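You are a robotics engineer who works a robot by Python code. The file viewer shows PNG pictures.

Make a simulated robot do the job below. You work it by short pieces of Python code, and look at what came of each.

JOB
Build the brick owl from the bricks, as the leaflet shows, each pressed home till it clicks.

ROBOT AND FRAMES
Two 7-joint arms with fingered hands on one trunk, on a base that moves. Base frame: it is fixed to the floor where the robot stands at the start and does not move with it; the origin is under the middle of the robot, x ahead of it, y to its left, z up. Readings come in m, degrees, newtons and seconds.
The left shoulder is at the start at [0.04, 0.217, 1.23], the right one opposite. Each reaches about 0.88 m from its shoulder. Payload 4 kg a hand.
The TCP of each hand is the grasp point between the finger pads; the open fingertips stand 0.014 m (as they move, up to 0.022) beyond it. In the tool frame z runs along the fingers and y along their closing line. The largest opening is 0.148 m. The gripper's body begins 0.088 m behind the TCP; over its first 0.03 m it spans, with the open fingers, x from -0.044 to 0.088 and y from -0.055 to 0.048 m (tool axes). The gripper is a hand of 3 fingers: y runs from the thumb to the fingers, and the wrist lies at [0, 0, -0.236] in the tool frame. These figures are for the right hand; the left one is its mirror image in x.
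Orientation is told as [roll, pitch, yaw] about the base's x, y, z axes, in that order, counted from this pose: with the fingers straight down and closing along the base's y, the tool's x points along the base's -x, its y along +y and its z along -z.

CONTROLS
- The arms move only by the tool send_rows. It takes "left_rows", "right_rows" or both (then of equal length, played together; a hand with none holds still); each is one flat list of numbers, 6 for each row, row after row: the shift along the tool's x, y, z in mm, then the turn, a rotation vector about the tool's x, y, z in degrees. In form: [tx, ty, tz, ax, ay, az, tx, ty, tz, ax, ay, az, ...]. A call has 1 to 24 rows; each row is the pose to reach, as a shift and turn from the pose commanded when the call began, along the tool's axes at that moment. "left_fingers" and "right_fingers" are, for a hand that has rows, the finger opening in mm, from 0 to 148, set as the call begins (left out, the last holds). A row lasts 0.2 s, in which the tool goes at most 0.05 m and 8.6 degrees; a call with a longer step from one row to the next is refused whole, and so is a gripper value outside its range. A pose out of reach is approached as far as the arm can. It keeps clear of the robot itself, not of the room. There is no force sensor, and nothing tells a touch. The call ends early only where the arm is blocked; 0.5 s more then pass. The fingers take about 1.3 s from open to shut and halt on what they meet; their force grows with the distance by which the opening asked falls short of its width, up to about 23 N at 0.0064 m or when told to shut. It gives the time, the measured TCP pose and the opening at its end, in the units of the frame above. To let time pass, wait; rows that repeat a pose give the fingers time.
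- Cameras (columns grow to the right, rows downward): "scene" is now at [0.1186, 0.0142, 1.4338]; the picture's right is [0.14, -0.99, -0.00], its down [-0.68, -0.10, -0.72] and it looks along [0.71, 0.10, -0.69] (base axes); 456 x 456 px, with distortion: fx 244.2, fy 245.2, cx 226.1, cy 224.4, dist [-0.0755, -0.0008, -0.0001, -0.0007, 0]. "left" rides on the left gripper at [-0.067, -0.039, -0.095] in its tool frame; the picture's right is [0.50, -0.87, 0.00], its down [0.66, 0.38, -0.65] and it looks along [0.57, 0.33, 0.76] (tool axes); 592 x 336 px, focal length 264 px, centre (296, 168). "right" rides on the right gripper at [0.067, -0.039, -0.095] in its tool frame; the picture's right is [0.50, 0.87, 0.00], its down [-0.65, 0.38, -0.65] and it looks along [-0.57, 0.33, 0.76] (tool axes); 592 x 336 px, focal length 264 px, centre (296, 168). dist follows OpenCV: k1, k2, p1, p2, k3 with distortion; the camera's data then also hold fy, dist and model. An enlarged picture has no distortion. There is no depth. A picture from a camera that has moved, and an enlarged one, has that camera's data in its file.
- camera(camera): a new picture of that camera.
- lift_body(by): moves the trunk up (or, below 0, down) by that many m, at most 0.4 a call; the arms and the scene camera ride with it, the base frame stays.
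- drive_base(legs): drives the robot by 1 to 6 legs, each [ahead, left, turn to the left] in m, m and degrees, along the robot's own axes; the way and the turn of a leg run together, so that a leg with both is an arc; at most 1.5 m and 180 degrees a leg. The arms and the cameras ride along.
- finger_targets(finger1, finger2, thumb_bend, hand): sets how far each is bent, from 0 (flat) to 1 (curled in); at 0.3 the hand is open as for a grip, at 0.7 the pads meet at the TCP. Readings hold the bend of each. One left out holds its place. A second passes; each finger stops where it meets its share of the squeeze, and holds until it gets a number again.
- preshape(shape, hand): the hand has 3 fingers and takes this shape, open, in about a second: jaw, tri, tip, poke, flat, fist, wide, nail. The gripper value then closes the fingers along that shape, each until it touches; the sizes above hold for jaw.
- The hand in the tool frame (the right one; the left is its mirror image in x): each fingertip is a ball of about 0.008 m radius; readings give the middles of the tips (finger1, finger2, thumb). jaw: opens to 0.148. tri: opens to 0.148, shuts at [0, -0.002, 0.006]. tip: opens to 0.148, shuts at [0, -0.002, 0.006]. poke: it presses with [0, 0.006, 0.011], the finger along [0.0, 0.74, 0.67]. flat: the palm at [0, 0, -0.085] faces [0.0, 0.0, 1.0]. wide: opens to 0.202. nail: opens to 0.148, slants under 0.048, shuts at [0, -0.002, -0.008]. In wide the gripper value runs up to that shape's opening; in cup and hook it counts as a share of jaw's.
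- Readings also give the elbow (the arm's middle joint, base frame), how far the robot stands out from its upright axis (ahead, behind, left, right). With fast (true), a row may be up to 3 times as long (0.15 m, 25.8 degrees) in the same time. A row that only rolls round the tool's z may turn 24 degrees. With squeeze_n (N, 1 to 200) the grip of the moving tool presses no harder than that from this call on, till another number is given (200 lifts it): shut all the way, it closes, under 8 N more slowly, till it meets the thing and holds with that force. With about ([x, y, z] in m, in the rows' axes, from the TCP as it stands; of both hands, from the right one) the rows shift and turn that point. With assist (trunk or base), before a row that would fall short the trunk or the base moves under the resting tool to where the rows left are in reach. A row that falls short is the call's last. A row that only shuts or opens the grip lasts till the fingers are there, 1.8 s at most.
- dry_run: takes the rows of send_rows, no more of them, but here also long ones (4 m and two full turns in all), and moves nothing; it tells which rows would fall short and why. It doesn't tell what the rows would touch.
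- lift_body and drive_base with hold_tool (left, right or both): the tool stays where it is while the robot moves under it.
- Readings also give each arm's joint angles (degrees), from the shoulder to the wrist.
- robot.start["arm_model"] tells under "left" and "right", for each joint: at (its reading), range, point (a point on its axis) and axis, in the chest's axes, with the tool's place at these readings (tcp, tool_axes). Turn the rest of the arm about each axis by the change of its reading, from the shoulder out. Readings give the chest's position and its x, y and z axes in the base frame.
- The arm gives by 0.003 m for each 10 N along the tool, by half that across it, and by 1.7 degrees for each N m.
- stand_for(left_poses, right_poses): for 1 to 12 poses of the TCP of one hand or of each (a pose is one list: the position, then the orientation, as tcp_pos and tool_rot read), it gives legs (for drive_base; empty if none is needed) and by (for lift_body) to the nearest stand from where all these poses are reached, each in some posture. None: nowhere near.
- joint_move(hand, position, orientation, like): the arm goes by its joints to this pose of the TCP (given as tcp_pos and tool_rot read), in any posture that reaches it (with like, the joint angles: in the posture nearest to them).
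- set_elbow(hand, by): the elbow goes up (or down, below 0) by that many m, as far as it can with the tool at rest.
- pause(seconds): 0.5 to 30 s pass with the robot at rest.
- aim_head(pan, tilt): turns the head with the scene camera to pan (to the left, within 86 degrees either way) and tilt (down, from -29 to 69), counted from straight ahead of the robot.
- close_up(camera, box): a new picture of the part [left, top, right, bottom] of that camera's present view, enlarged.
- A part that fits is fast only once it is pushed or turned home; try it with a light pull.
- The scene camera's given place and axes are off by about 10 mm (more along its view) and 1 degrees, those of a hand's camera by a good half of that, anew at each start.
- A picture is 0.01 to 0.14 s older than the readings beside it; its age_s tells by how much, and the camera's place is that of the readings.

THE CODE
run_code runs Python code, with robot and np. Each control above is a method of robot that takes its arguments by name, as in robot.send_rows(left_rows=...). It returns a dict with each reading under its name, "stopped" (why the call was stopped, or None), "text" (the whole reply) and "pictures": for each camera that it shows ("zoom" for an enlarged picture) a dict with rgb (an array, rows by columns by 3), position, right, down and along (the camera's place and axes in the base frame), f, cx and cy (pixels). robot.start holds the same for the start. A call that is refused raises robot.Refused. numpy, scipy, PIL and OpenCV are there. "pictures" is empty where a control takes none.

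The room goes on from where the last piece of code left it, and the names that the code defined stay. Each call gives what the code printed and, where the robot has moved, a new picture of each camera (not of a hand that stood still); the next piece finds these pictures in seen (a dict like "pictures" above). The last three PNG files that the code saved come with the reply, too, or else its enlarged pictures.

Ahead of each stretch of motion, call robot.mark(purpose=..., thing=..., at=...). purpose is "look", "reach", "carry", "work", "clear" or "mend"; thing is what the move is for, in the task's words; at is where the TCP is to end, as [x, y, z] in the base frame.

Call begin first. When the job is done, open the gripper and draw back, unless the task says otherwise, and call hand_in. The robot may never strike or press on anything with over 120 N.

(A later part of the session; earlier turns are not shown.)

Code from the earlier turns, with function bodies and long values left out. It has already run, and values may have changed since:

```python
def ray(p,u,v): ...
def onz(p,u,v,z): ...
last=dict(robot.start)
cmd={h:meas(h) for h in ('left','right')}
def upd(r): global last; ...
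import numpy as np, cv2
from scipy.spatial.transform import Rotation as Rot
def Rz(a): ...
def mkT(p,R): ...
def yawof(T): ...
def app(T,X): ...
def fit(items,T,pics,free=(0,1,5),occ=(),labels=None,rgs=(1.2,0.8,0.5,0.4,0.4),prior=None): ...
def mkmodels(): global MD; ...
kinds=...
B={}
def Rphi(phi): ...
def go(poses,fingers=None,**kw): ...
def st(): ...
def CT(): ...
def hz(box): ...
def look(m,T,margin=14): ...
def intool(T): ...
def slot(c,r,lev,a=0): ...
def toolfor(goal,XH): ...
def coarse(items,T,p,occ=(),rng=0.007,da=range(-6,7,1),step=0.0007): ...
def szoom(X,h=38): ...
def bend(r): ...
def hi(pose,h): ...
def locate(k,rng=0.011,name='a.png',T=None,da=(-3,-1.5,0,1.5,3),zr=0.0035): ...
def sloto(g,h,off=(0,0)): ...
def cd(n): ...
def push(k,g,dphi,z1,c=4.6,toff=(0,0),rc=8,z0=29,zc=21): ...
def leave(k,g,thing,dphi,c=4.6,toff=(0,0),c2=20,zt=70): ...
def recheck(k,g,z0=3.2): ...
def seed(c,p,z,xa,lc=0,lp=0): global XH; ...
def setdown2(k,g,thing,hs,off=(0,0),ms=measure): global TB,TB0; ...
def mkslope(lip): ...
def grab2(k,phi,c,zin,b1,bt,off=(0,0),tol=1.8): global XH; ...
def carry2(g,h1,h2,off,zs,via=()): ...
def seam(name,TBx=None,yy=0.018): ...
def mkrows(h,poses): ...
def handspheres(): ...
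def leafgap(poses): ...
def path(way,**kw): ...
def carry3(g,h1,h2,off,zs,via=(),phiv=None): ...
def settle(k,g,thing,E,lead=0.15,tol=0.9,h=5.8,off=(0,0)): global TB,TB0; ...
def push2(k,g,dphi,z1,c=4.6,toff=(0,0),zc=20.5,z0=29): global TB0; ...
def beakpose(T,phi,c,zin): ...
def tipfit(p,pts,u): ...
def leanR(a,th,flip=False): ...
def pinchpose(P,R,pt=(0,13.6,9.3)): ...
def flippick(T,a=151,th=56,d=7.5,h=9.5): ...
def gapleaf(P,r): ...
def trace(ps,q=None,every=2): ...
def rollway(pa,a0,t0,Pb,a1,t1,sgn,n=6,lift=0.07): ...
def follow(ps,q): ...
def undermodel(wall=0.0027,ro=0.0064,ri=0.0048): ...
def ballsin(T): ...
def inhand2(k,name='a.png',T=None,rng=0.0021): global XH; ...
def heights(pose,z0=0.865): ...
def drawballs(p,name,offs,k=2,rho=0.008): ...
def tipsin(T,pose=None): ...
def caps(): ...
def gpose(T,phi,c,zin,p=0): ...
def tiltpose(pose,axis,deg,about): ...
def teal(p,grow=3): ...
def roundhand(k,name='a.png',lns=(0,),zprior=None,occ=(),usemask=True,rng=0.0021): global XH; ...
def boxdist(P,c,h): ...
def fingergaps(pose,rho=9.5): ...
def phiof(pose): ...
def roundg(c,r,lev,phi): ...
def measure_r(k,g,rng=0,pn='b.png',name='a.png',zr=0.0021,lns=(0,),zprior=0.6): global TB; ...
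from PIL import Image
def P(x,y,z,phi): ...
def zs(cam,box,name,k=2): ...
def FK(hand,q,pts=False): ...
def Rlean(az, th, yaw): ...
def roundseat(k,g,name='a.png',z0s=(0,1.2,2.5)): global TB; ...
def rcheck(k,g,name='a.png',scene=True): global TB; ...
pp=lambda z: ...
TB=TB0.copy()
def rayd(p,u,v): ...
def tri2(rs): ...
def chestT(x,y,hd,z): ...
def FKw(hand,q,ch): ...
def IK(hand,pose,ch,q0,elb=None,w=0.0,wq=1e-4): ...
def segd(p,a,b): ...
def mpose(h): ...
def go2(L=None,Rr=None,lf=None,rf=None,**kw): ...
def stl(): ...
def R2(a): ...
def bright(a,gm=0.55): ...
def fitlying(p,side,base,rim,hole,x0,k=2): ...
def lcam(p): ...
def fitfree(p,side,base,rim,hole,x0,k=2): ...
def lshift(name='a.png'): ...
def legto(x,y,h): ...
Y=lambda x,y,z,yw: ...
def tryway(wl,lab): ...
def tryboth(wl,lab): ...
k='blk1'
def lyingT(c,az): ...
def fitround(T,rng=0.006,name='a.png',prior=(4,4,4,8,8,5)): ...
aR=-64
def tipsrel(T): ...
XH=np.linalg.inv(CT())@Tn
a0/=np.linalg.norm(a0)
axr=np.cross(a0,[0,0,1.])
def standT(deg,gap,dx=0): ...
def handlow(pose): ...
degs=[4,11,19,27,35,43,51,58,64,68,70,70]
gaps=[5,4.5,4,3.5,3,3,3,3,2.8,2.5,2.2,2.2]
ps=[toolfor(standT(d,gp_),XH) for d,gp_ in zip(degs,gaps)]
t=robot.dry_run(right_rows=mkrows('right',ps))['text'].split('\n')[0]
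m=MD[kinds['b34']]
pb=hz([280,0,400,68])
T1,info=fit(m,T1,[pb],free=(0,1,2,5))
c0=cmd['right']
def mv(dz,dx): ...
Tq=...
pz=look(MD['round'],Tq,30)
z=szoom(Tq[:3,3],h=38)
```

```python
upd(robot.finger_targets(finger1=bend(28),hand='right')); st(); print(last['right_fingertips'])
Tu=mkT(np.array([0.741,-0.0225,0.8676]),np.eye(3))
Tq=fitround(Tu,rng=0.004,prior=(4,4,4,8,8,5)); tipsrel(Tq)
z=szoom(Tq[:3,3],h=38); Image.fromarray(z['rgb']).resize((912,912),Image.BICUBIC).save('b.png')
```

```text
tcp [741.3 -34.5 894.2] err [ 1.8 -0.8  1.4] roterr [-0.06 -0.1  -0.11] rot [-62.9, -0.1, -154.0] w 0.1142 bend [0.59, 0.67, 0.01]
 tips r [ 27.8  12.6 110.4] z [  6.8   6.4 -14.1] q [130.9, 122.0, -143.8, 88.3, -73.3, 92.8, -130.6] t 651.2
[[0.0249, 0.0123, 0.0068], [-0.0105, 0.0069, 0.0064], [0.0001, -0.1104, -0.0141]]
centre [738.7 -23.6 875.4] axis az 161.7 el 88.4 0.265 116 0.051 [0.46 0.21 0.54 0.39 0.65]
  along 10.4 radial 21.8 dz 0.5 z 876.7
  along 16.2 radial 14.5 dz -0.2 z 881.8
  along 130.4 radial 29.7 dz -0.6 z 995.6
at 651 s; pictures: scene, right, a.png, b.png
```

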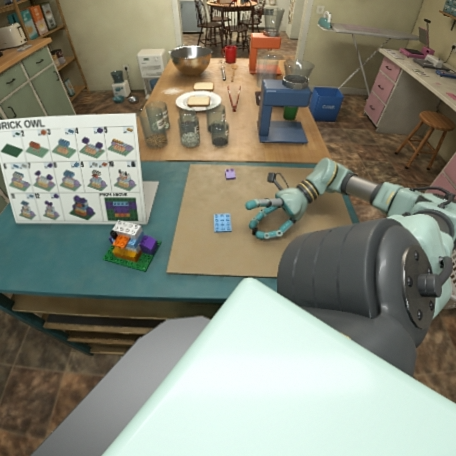

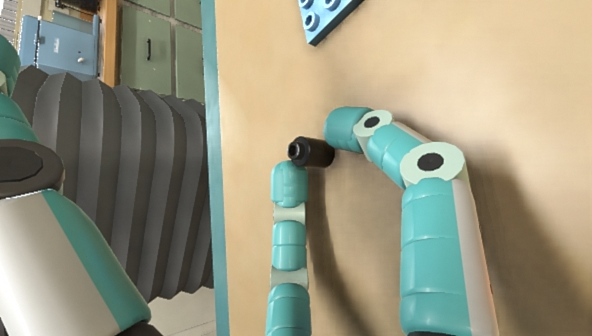

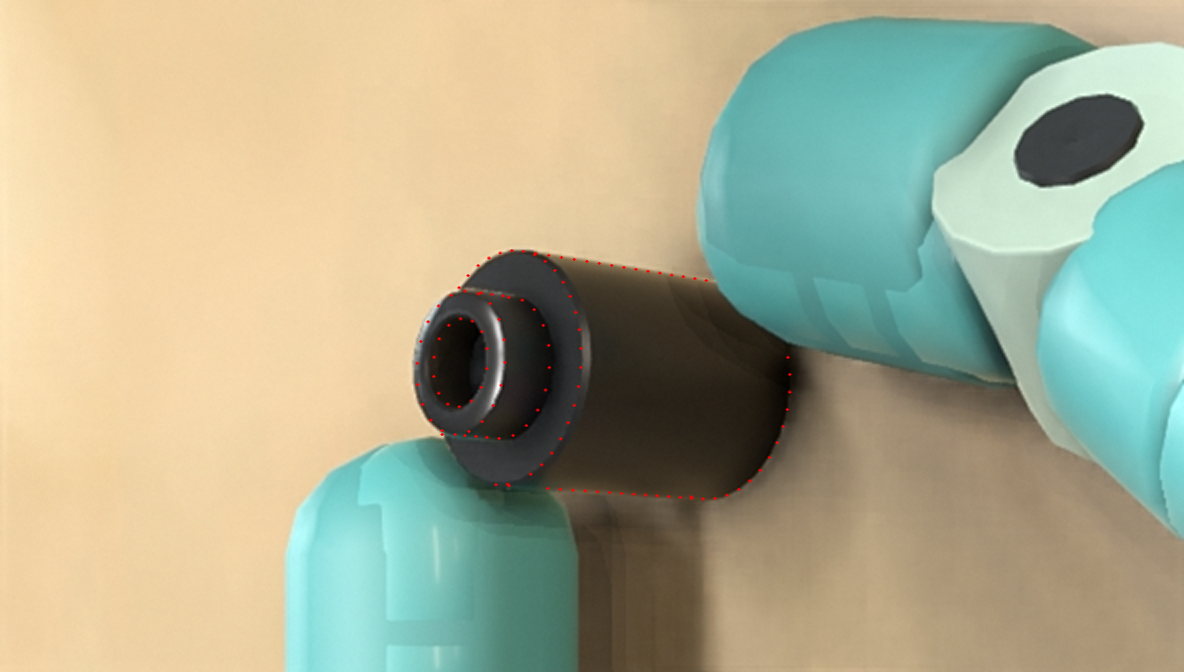

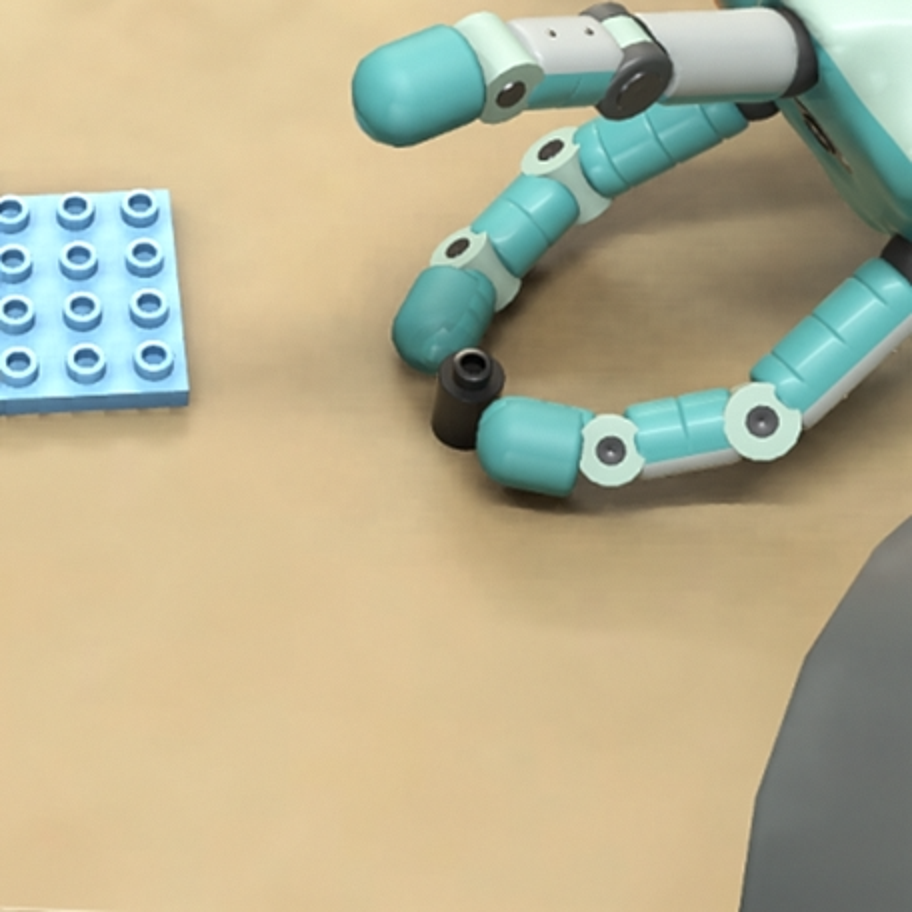

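```python
upd(robot.finger_targets(finger2=bend(24),hand='right'))
B[k]=mkT(np.array([0.7375,-0.0205,0.8640]),np.eye(3))
c1=cmd['right']
hv=gpose(B[k],70,0,62)
way=[(c1[0]+np.array([0,0,0.012])-a0*0.004,c1[1]),(c1[0]+np.array([0,0,0.035])-a0*0.006,leanR(aR,55)),(np.r_[hv[0][:2]-a0[:2]*0.006,0.932],leanR(aR+6,25)),hv]
ps,ok=path(way,slow=0.008)
print([handlow(p_)['tip1'] for p_ in ps],[handlow(p_)['thumb'] for p_ in ps])
if ok:
    robot.mark(purpose='reach',thing='black round brick (eye)',at=[float(v) for v in gpose(B[k],70,0,22.5)[0]])
    go(ps); st()
    T=locate(k,rng=0.008,da=(0,))
```

```text
rows 11 leaflet gap 202
[np.float64(11.4), np.float64(26.7), np.float64(37.0), np.float64(38.1), np.float64(39.3), np.float64(40.7), np.float64(41.9), np.float64(41.9), np.float64(41.6), np.float64(41.3), np.float64(41.1)] [np.float64(130.7), np.float64(142.5), np.float64(146.5), np.float64(139.8), np.float64(131.9), np.float64(123.1), np.float64(113.2), np.float64(101.1), np.float64(88.0), np.float64(74.5), np.float64(60.8)]
tcp [738.5 -22.5 926.9] err [ 1.  -2.   0.9] roterr [ 0.35 -0.1  -0.1 ] rot [-0.2, 0.3, -140.1] w 0.1143 bend [0.59, 0.61, 0.01]
 tips r [ 29.4  24.4 110.4] z [  6.2   5.7 -14.1] q [100.6, 99.7, -112.9, 131.4, -129.7, 97.7, -74.5] t 655.0
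blk1 [741.13 -28.49 862.04] [0. 0. 0.]
   {'n': 137, 'N': 144, 'med': 0.09, 'inl': 0.72, 'sd': array([0.12, 0.37, 0.64]), 'score': 0.22}
at 655 s; pictures: scene, right, a.png
```

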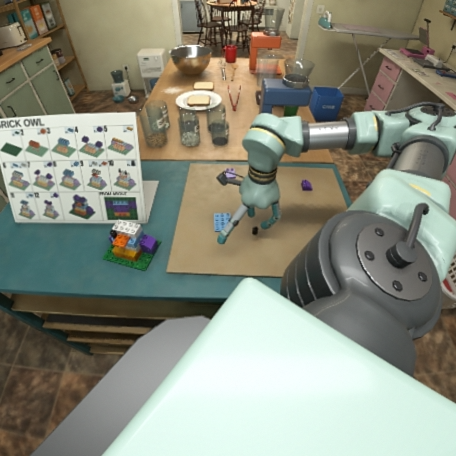

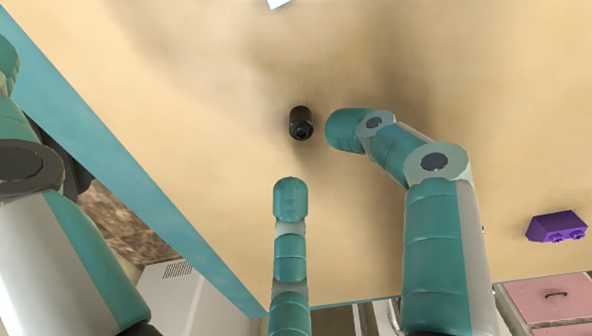

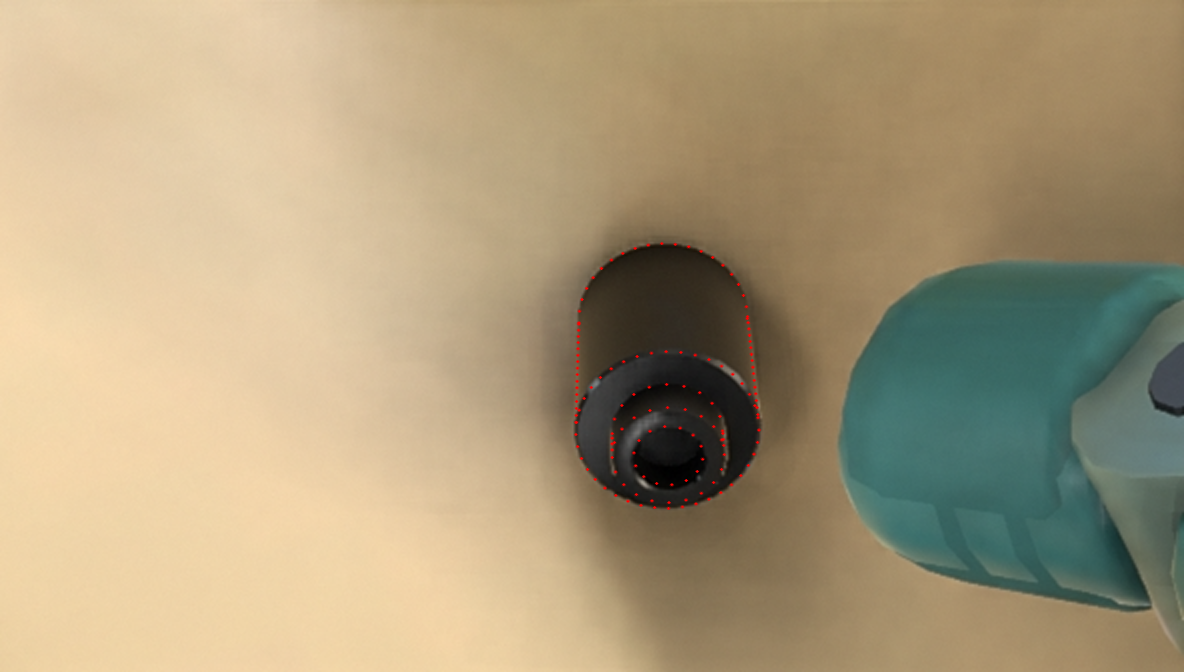

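```python
upd(robot.preshape(shape='nail',hand='right'))
gp=gpose(B[k],72,0.4,24.0,-0.6)
go([hi(gp,34),hi(gp,27),hi(gp,22)],fingers=58,squeeze_n=200); st(); print(last['right_fingertips'])
go([hi(gp,16),hi(gp,7),hi(gp,1),gp,gp],fingers=24); st()
T=locate(k,rng=0.003,da=(0,)); intool(B[k])
```

```text
tcp [742.5 -30.  907.9] err [ 0.9 -0.9 -0.1] roterr [ 0.07  0.07 -0.1 ] rot [-0.1, 0.0, -138.1] w 0.0871 bend [0.51, 0.49, 0.44]
 tips r [43.6 47.3 54.9] z [4.8 6.1 6. ] q [98.5, 99.9, -115.0, 129.8, -130.0, 93.5, -76.3] t 657.1
[[0.0376, 0.022, 0.0048], [-0.0411, 0.0235, 0.0061], [-0.0005, -0.0549, 0.006]]
tcp [742.4 -30.  886.2] err [ 0.8 -0.9  0.2] roterr [ 0.07  0.07 -0.2 ] rot [-0.1, 0.0, -138.2] w 0.0217 bend [0.7, 0.7, 0.57]
 tips r [18.4 18.4 20.4] z [-7.1 -7.8 -7.2] q [96.6, 98.6, -118.3, 128.5, -130.4, 87.6, -73.1] t 658.9
blk1 [741.95 -26.93 865.86] [0. 0. 0.]
   {'n': 117, 'N': 129, 'med': 0.09, 'inl': 0.61, 'sd': array([0.14, 0.36, 0.51]), 'score': 0.221}
  in hand: c 2.13 p -0.31 z 20.18 | lean c 0.00 p 0.00 | x-axis 72.00
at 659 s; pictures: scene, right, a.png
```

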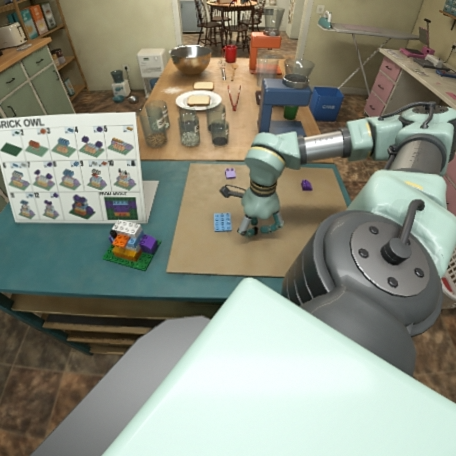

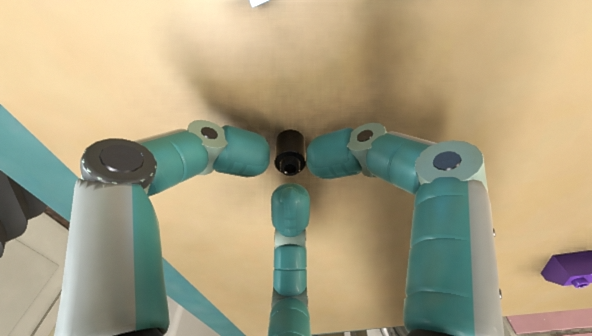

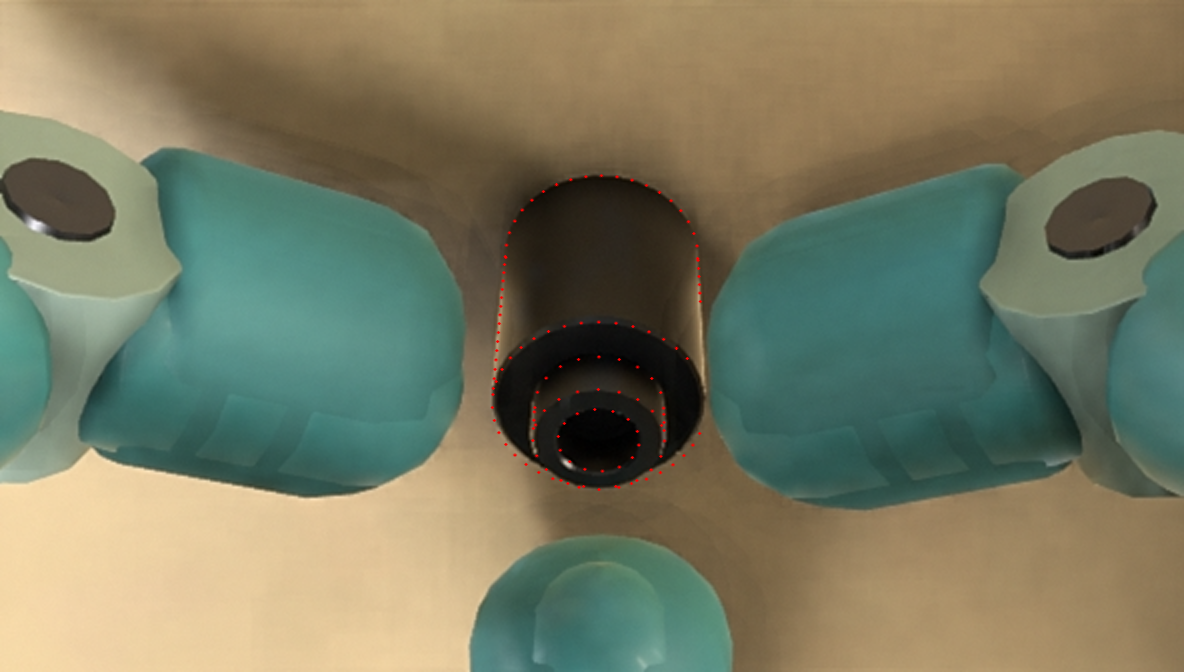

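```python
z=hz([236,110,346,210]); Image.fromarray(z['rgb']).resize((1184,672)).save('c.png')
gp=gpose(B[k],72,1.2,21.4,-0.5)
go([gp]); go([gp],fingers=0,squeeze_n=5); st()
T=locate(k,rng=0.003,da=(0,)); XH=intool(B[k])
z=hz([236,110,346,210]); Image.fromarray(z['rgb']).resize((1184,672)).save('b.png')
```

```text
tcp [742.9 -29.2 885.7] err [ 0.8 -1.  -1.6] roterr [ 0.07  0.07 -0.1 ] rot [-0.1, 0.0, -138.1] w 0.0092 bend [0.72, 0.72, 0.61]
 tips r [13.6 12.4 12.6] z [-8.3 -7.9 -7.9] q [96.6, 98.5, -118.1, 128.4, -130.3, 87.8, -73.2] t 660.8
blk1 [741.78 -28.32 865.56] [0. 0. 0.]
   {'n': 29, 'N': 31, 'med': 0.026, 'inl': 0.94, 'sd': array([0.21, 0.52, 0.76]), 'score': 0.239}
  in hand: c -0.17 p -0.23 z 21.70 | lean c 0.00 p 0.00 | x-axis 72.00
at 661 s; pictures: scene, right, c.png, a.png, b.png
```

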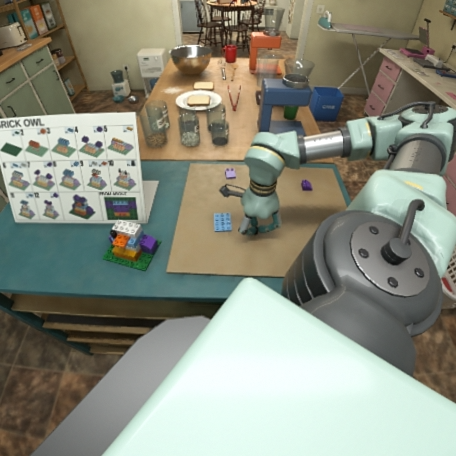

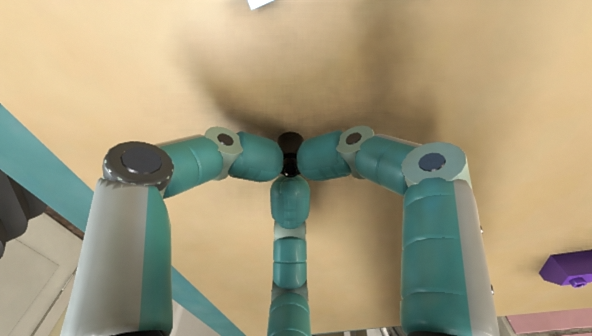

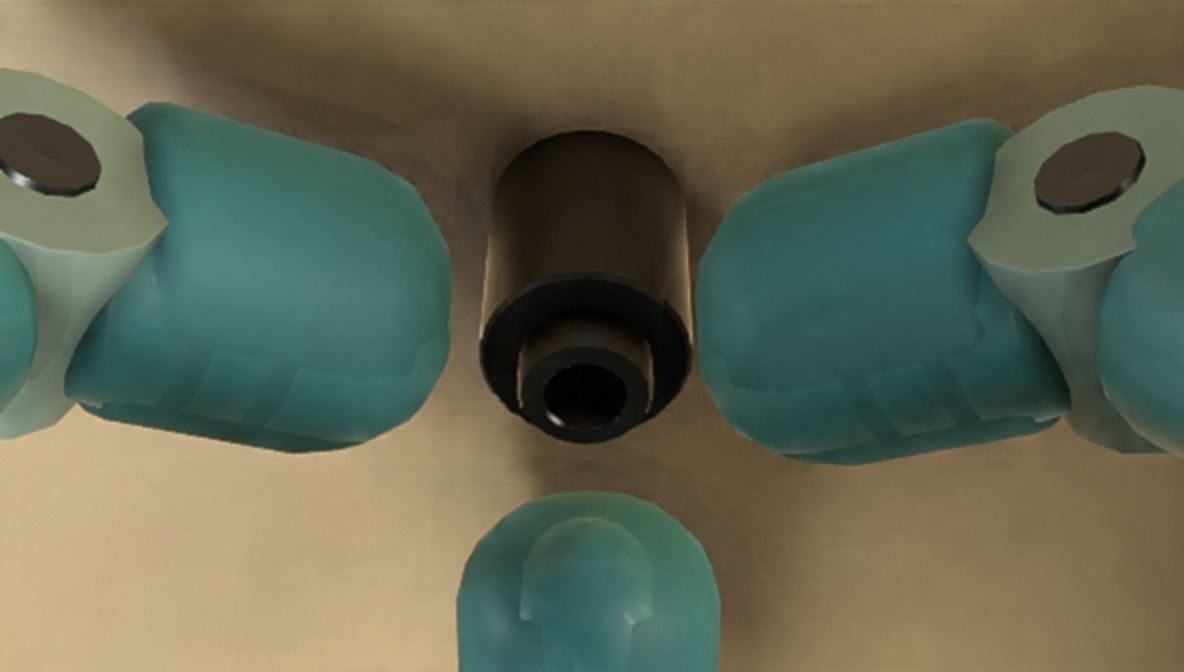

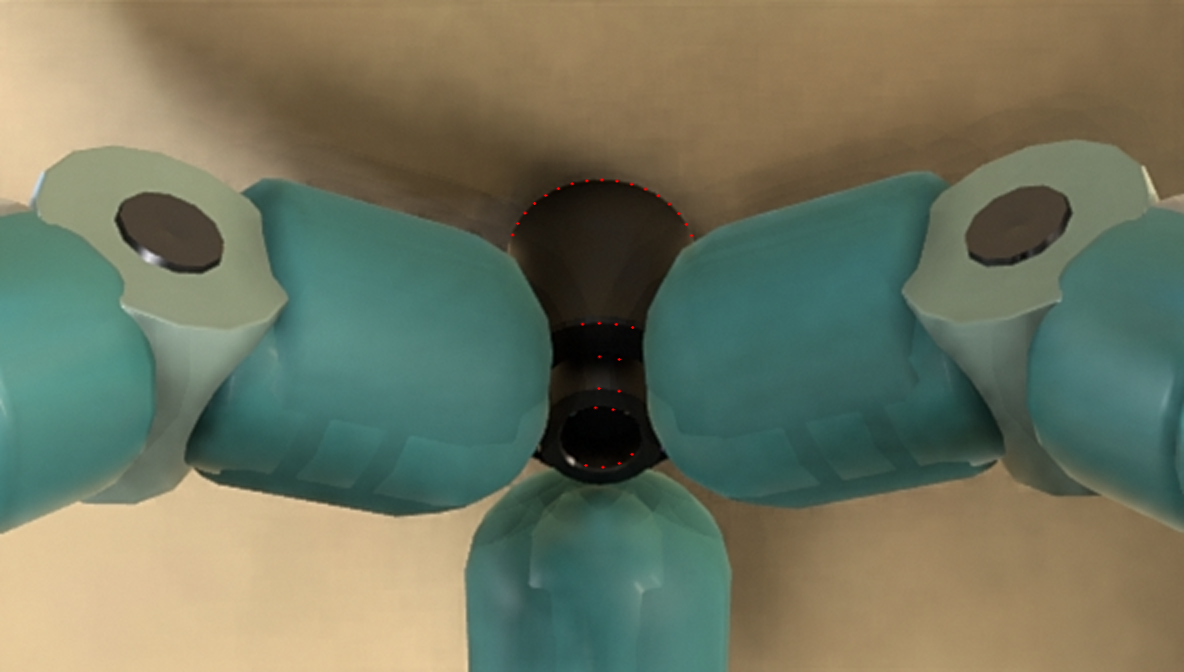

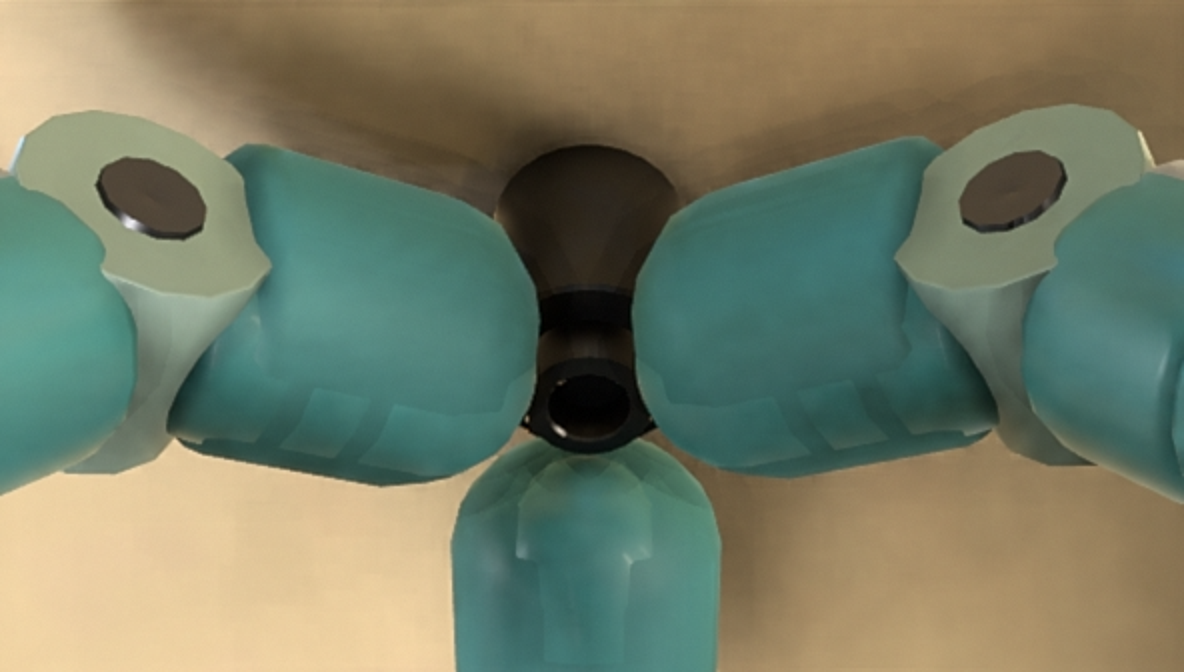

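```python
robot.mark(purpose='carry',thing='black round brick (eye)',at=[float(v) for v in slot(5,2,3,0)[:3,3]+np.array([0,0,0.021])])
z0=hz([236,110,346,210])['rgb']
a=cmd['right']; go([hi(a,5),hi(a,12),hi(a,20),hi(a,20)]); st()
z=hz([236,110,346,210]); Image.fromarray(z['rgb']).resize((1184,672)).save('b.png')
roundhand(k,lns=(0,),zprior=0.8)
g=roundg(5,2,3,118.3); print(g)
ps_,ok=path([(np.array([0.73,0.06,0.975]),Rphi(85)),toolfor(sloto(g,40,(1.5,-3)),XH),toolfor(sloto(g,20,(1.5,-3)),XH)])
```

```text
tcp [743.6 -29.2 906.7] err [ 1.5 -1.  -0.6] roterr [ 0.07  0.07 -0.1 ] rot [-0.1, 0.0, -138.1] w 0.0091 bend [0.72, 0.72, 0.61]
 tips r [13.6 12.4 12.6] z [-8.3 -7.9 -7.9] q [97.1, 99.6, -114.1, 129.7, -129.8, 92.7, -75.7] t 661.9
blk1 0.223 {'n': 53, 'N': 57, 'med': 0.028, 'inl': 0.89, 'sd': array([0.2 , 0.39, 0.67, 0.56, 0.47])}
  in hand: c 0.30 p -0.03 z 21.72 | lean c -1.27 p -0.61 | x-axis 72.01
(5, 2, 3, 153.0)
rows 12 leaflet gap 127
at 662 s; pictures: scene, right, b.png, a.png
```

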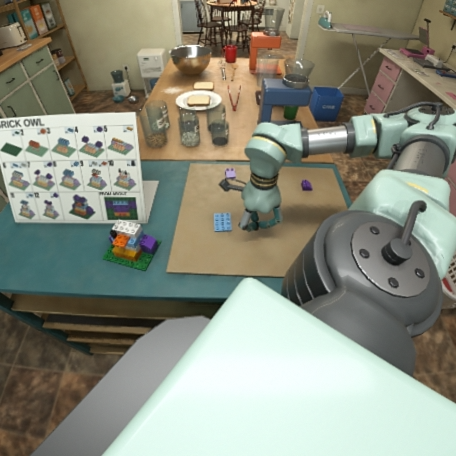

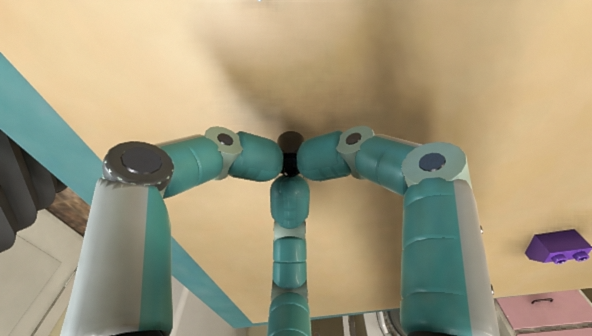

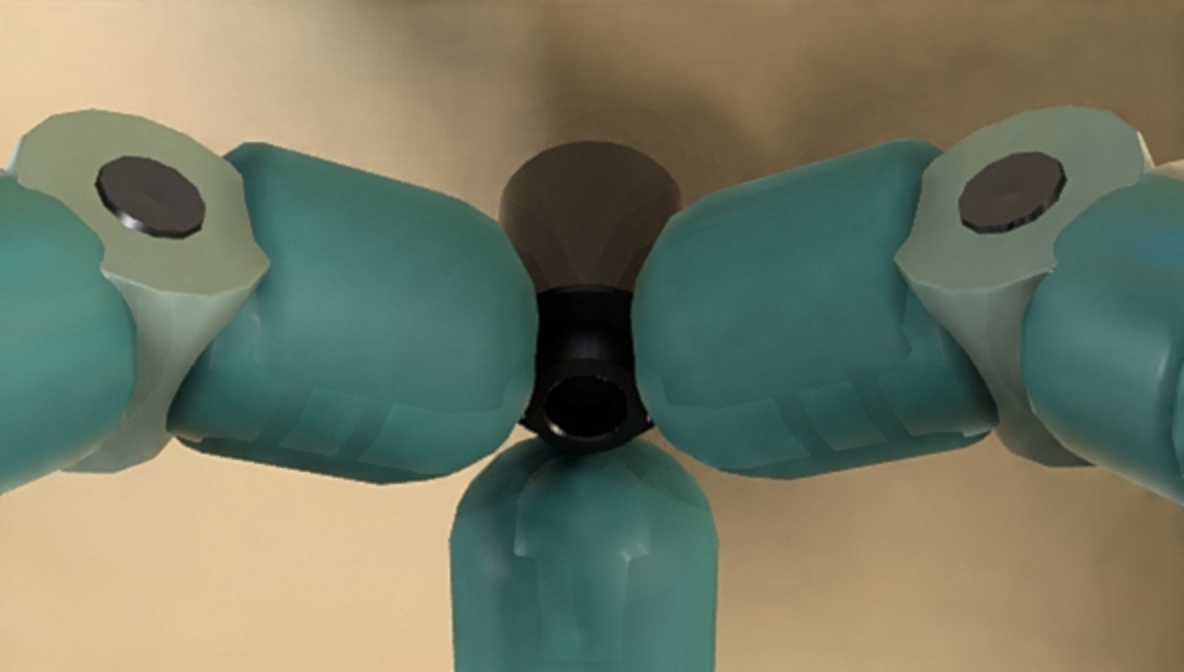

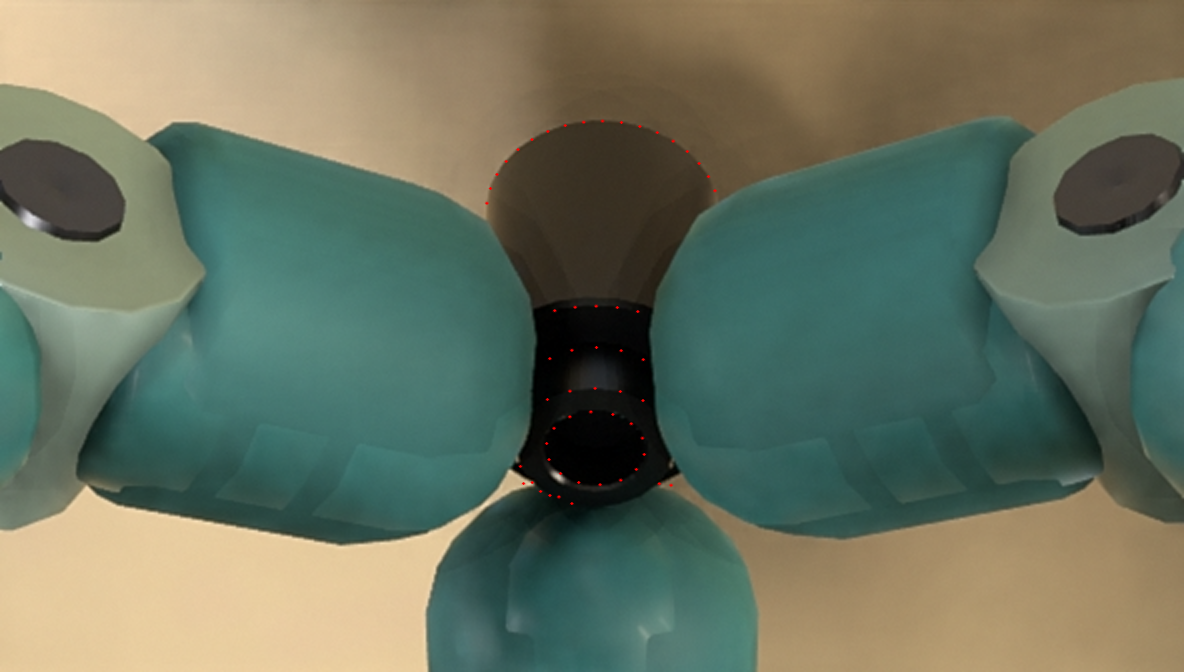

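```python
carry3(g,40,22,(1.5,-3.5),0.982,via=[(0.72,0.10)])
T,E=measure_r(k,g,rng=0.008)
```

```text
rows 12 leaflet gap 129
tcp [676.7 286.9 962.5] err [-0.5 -0.9 -1.2] roterr [-0.19  0.01 -0.02] rot [0.1, -1.6, -91.8] w 0.0 bend [0.74, 0.75, 0.64]
 tips r [8.2 7.7 8.1] z [-6.9 -6.6 -6.9] q [98.2, 43.7, -106.6, 109.2, -115.9, 94.7, -90.1] t 664.8
plate [694.42 307.8  858.17] [  -0.04    0.28 -106.4 ]
   {'n': 8406, 'N': 9125, 'med': 0.114, 'inl': 0.57, 'sd': array([0.01, 0.02, 0.04, 0.02, 0.02, 0.01]), 'score': 0.261}
blk1 0.089 {'n': 17, 'N': 35, 'med': 0.057, 'inl': 0.4, 'sd': array([0.3 , 0.46, 0.7 , 2.31, 3.39])}
  in hand: c -0.57 p 0.90 z 21.70 | lean c 0.54 p -1.31 | x-axis 72.01
  round vs slot: mm [-0.06 -1.72 20.56] axis lean deg (x,y) [-1.08 -1.8 ]
at 666 s; pictures: scene, right, a.png, b.png
```

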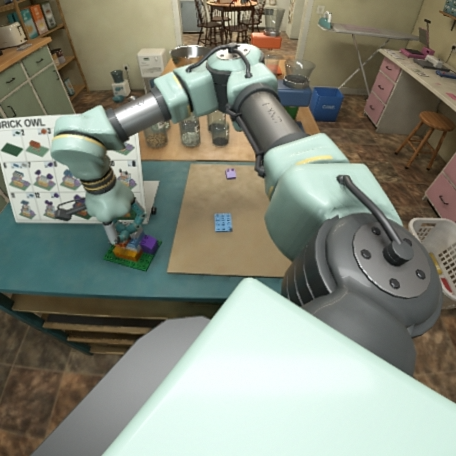

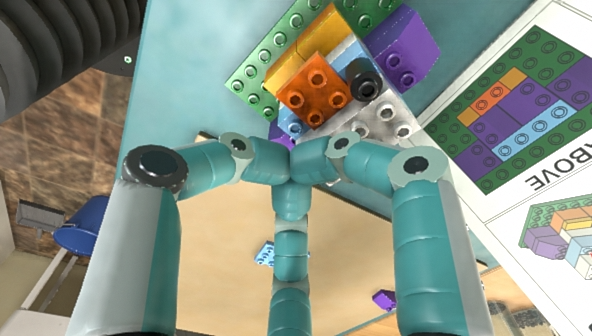

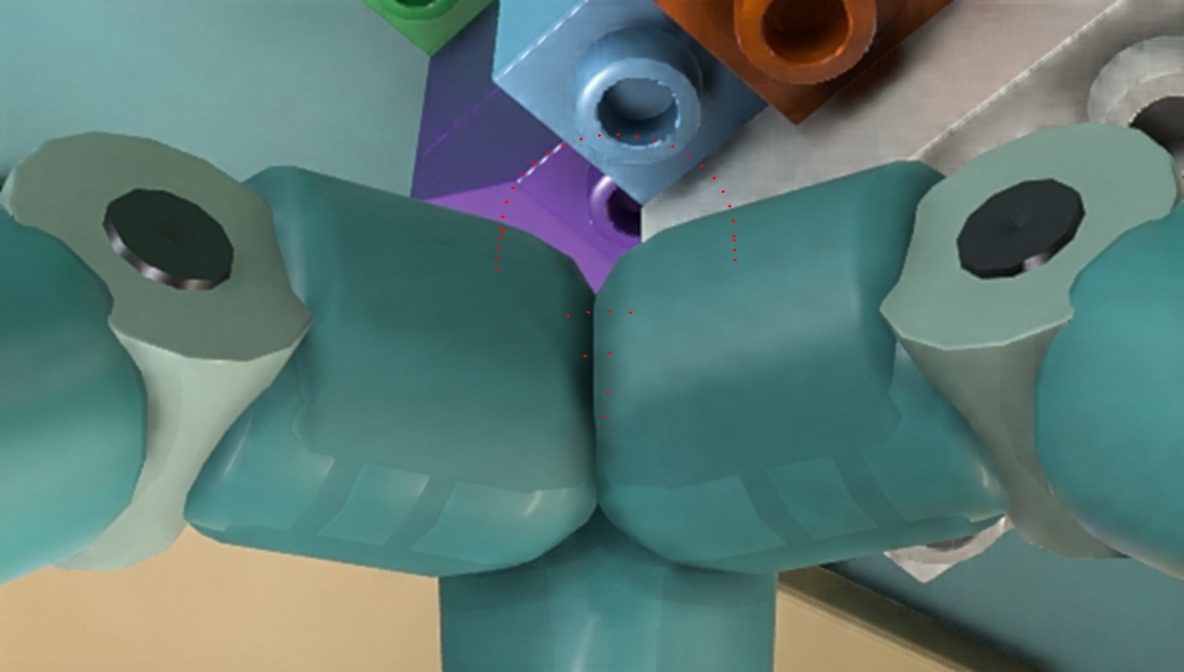

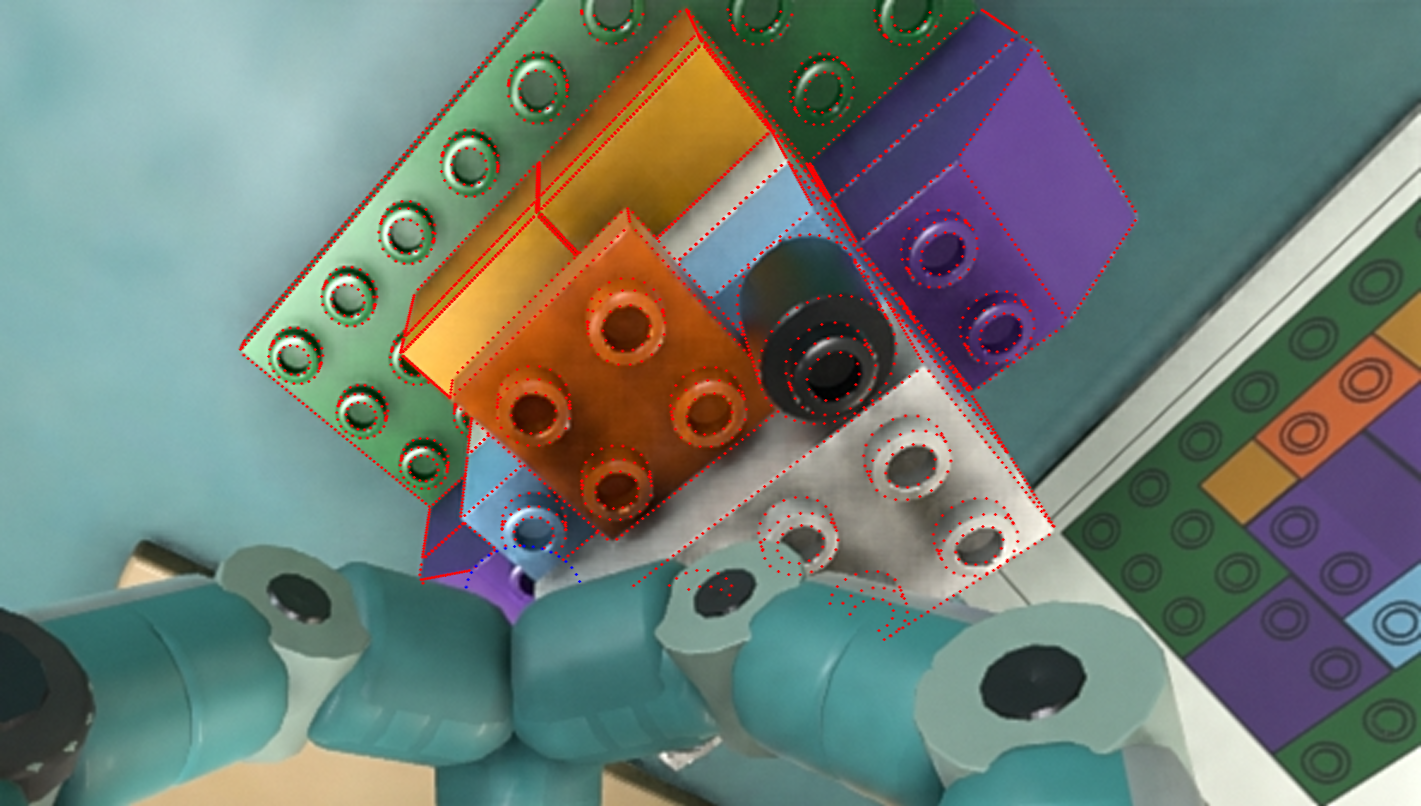

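```python
z=zs('scene',[110,170,200,260],'a.png')
r=robot.camera(camera='scene'); Image.fromarray(r['pictures']['scene']['rgb']).resize((912,912)).save('b.png')
r=robot.camera(camera='right'); Image.fromarray(r['pictures']['right']['rgb']).resize((1184,672)).save('c.png')
```

```text
at 666 s; pictures: a.png, b.png, c.png
```

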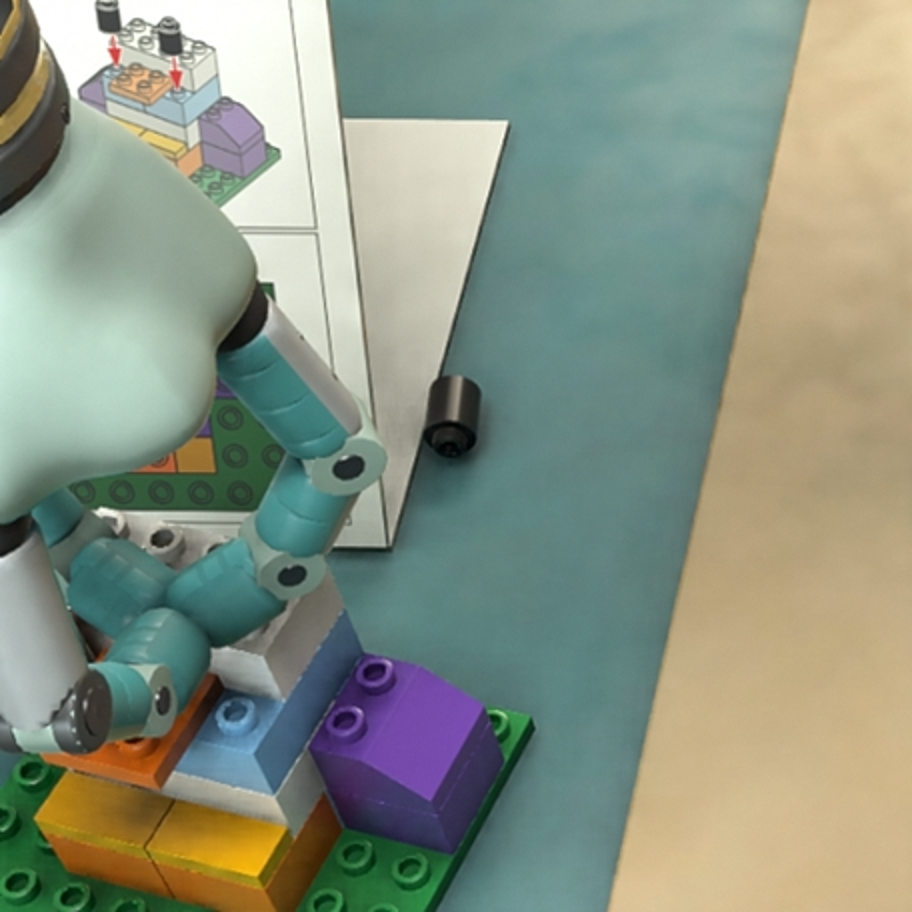

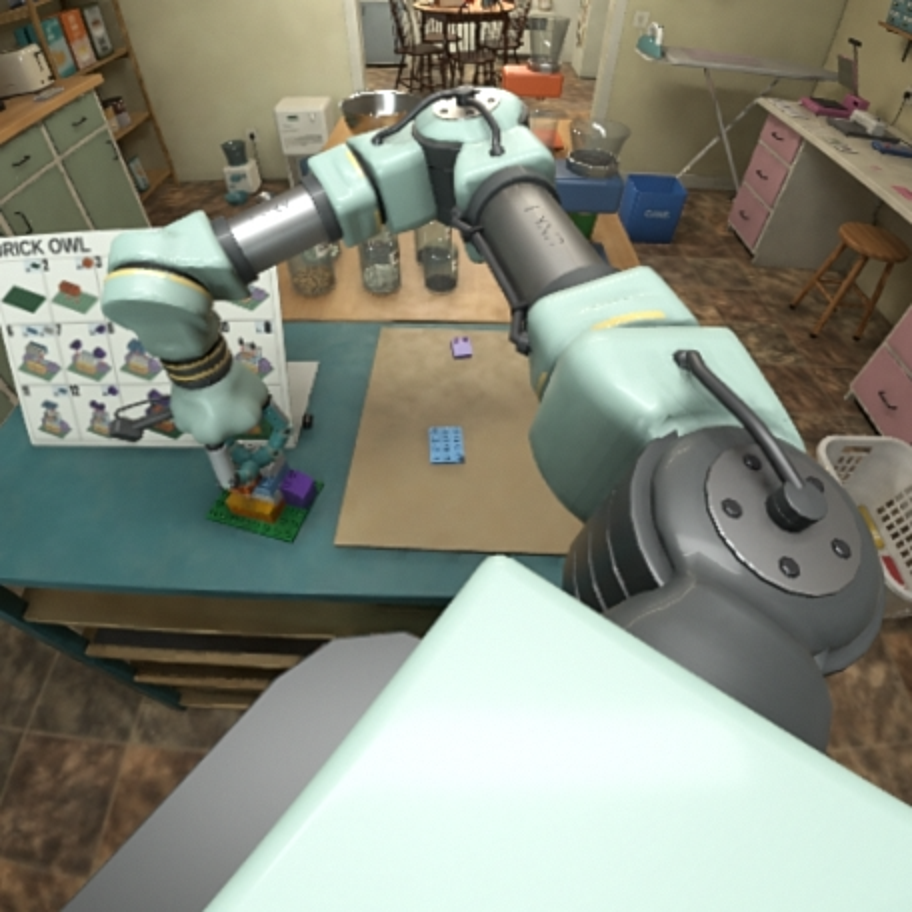

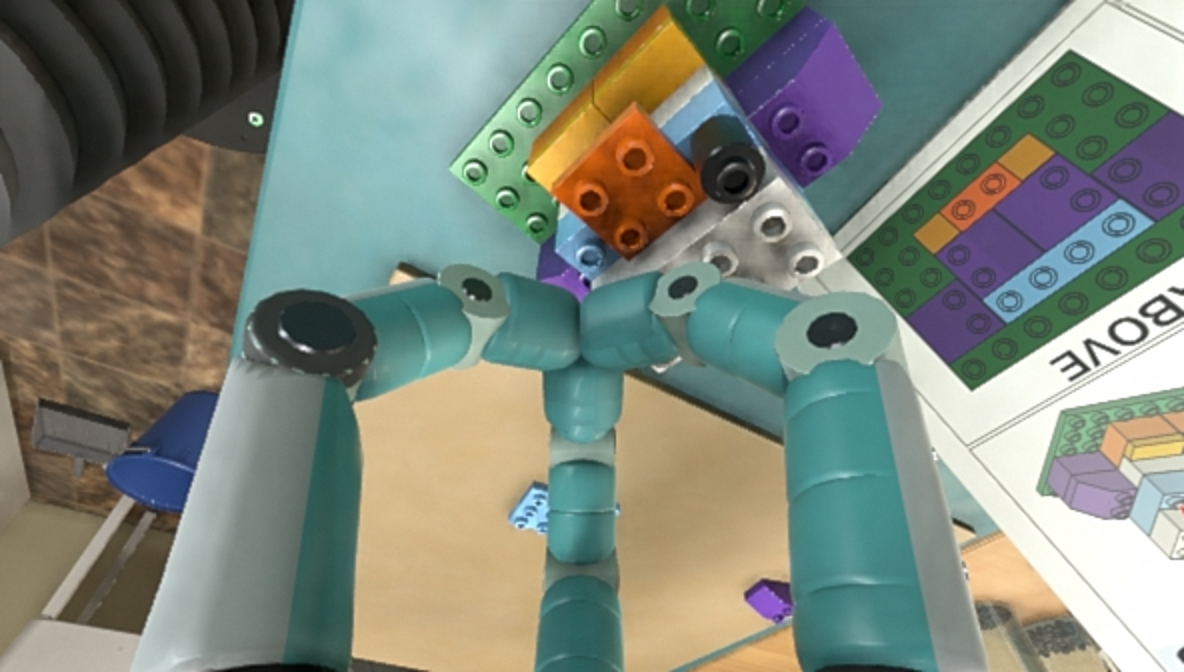

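```python
cd('leafgap'); cd('handspheres'); cd('gapleaf')
pf=hz([0,0,592,336])
print('corner',onz(pf,835/2,243/2,0.8595))
psn=robot.camera(camera='scene')['pictures']['scene']
SC=np.array([-0.005,0,0.017])
zz=robot.close_up(camera='scene',box=[110,170,200,260])['pictures']['zoom']
def scn(u,v,z): return onz(zz,u/2,v/2,z+0.017)-SC
for nm,(u,v,z) in dict(corner=(392,548,0.859),foot=(508,121,0.859),stud=(450,445,0.8658),base=(455,392,0.8658),mat1=(808,0,0.866),mat2=(612,910,0.866),plate_corner=(532,712,0.8640)).items():
    print(nm,scn(u,v,z).round(4))
print('plate corner by hand',app(TB,np.array([0.064,0.048,0.0058])))
# leaflet's right edge: intersect the planes seen by both cameras
def plane(p,a,b):
    o,d1=ray(p,*a); o,d2=ray(p,*b); n=np.cross(d1,d2); return n/np.linalg.norm(n),o
n1,o1=plane(pf,(835/2,243/2),(1184/2,617/2)); n2,o2=plane(zz,(392/2,548/2),(327/2,0)); d=np.cross(n1,n2); d/=np.linalg.norm(d)*np.sign(d[2]); print('edge dir',d.round(3))
```

```text
leafgap (poses) : handspheres + NULL call0 ->S; 1 ->best; poses get_iter for_iter ->pp; mkT + NULL pp call_function_ex ->T; S get_iter for_iter unpack_sequence ->('c', 'r'); app + NULL T np .array c float call2 call2 unpack_sequence ->('x', 'y'); ->z; np .array 0.805 0.06 y 0.29 - * + 0.44 z 0.856 - * + x - 1.093 / 0.28 y - z 1.15 - list3 call1 ->d; d .max call0 0 bool(>) pop_jump_if_false np .linalg .norm np .maximum d 0 call2 call1 jump_forward d .max call0 ->d; min + NULL best, d r - call2 ->best; jump_backward end_for ; jump_backward end_for ; round + NULL best 1000.0 * call1 return_value 

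handspheres () : list0 (0.075, -0.043, -0.1) list_extend 0.035 tuple2 list0 (0, 0, -0.11) list_extend 0.06 tuple2 list0 (0, 0, -0.17) list_extend 0.05 tuple2 list0 (0, 0, -0.25) list_extend 0.06 tuple2 list4 ->S; np .array last 'right_fingertips' [] call1 get_iter for_iter ->t; np .hypot t None 2 binary_slice call_function_ex ->r; np .r_ t None 2 binary_slice r / 0 tuple2 [] ->u; S, t u 0.005 * + list0 (0, 0, 0.005) list_extend + 0.012 tuple2 u, r 0.75 * 0.03 + * 0 0 t 2 [] 0.02 - list3 + 0.013 tuple2 u, r 0.5 * 0.04 + * list0 (0, 0, -0.05) list_extend + 0.014 tuple2 list3 += ->S; jump_backward end_for ; S return_value 

gapleaf (P, r) : P unpack_sequence ->('x', 'y'); ->z; np .array 0.805 0.06 y 0.29 - * + 0.44 z 0.856 - * + x - 1.093 / 0.28 y - z 1.15 - list3 call1 ->d; d .max call0 0 bool(>) pop_jump_if_false np .linalg .norm np .maximum d 0 call2 call1 jump_forward d .max call0 r - 1000 * return_value 

corner [0.7902 0.3078 0.8595]
corner [0.7866 0.2852 0.859 ]
foot [0.979  0.2795 0.859 ]
stud [0.8211 0.2723 0.8658]
base [0.8432 0.2744 0.8658]
mat1 [1.0347 0.1791 0.866 ]
mat2 [0.6566 0.204  0.866 ]
plate_corner [0.722  0.2342 0.864 ]
plate corner by hand [0.7224 0.2328 0.8636]
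edge dir [ 0.479 -0.018  0.878]
at 666 s; pictures: 2059_zoom.png, 2061_zoom.png
```

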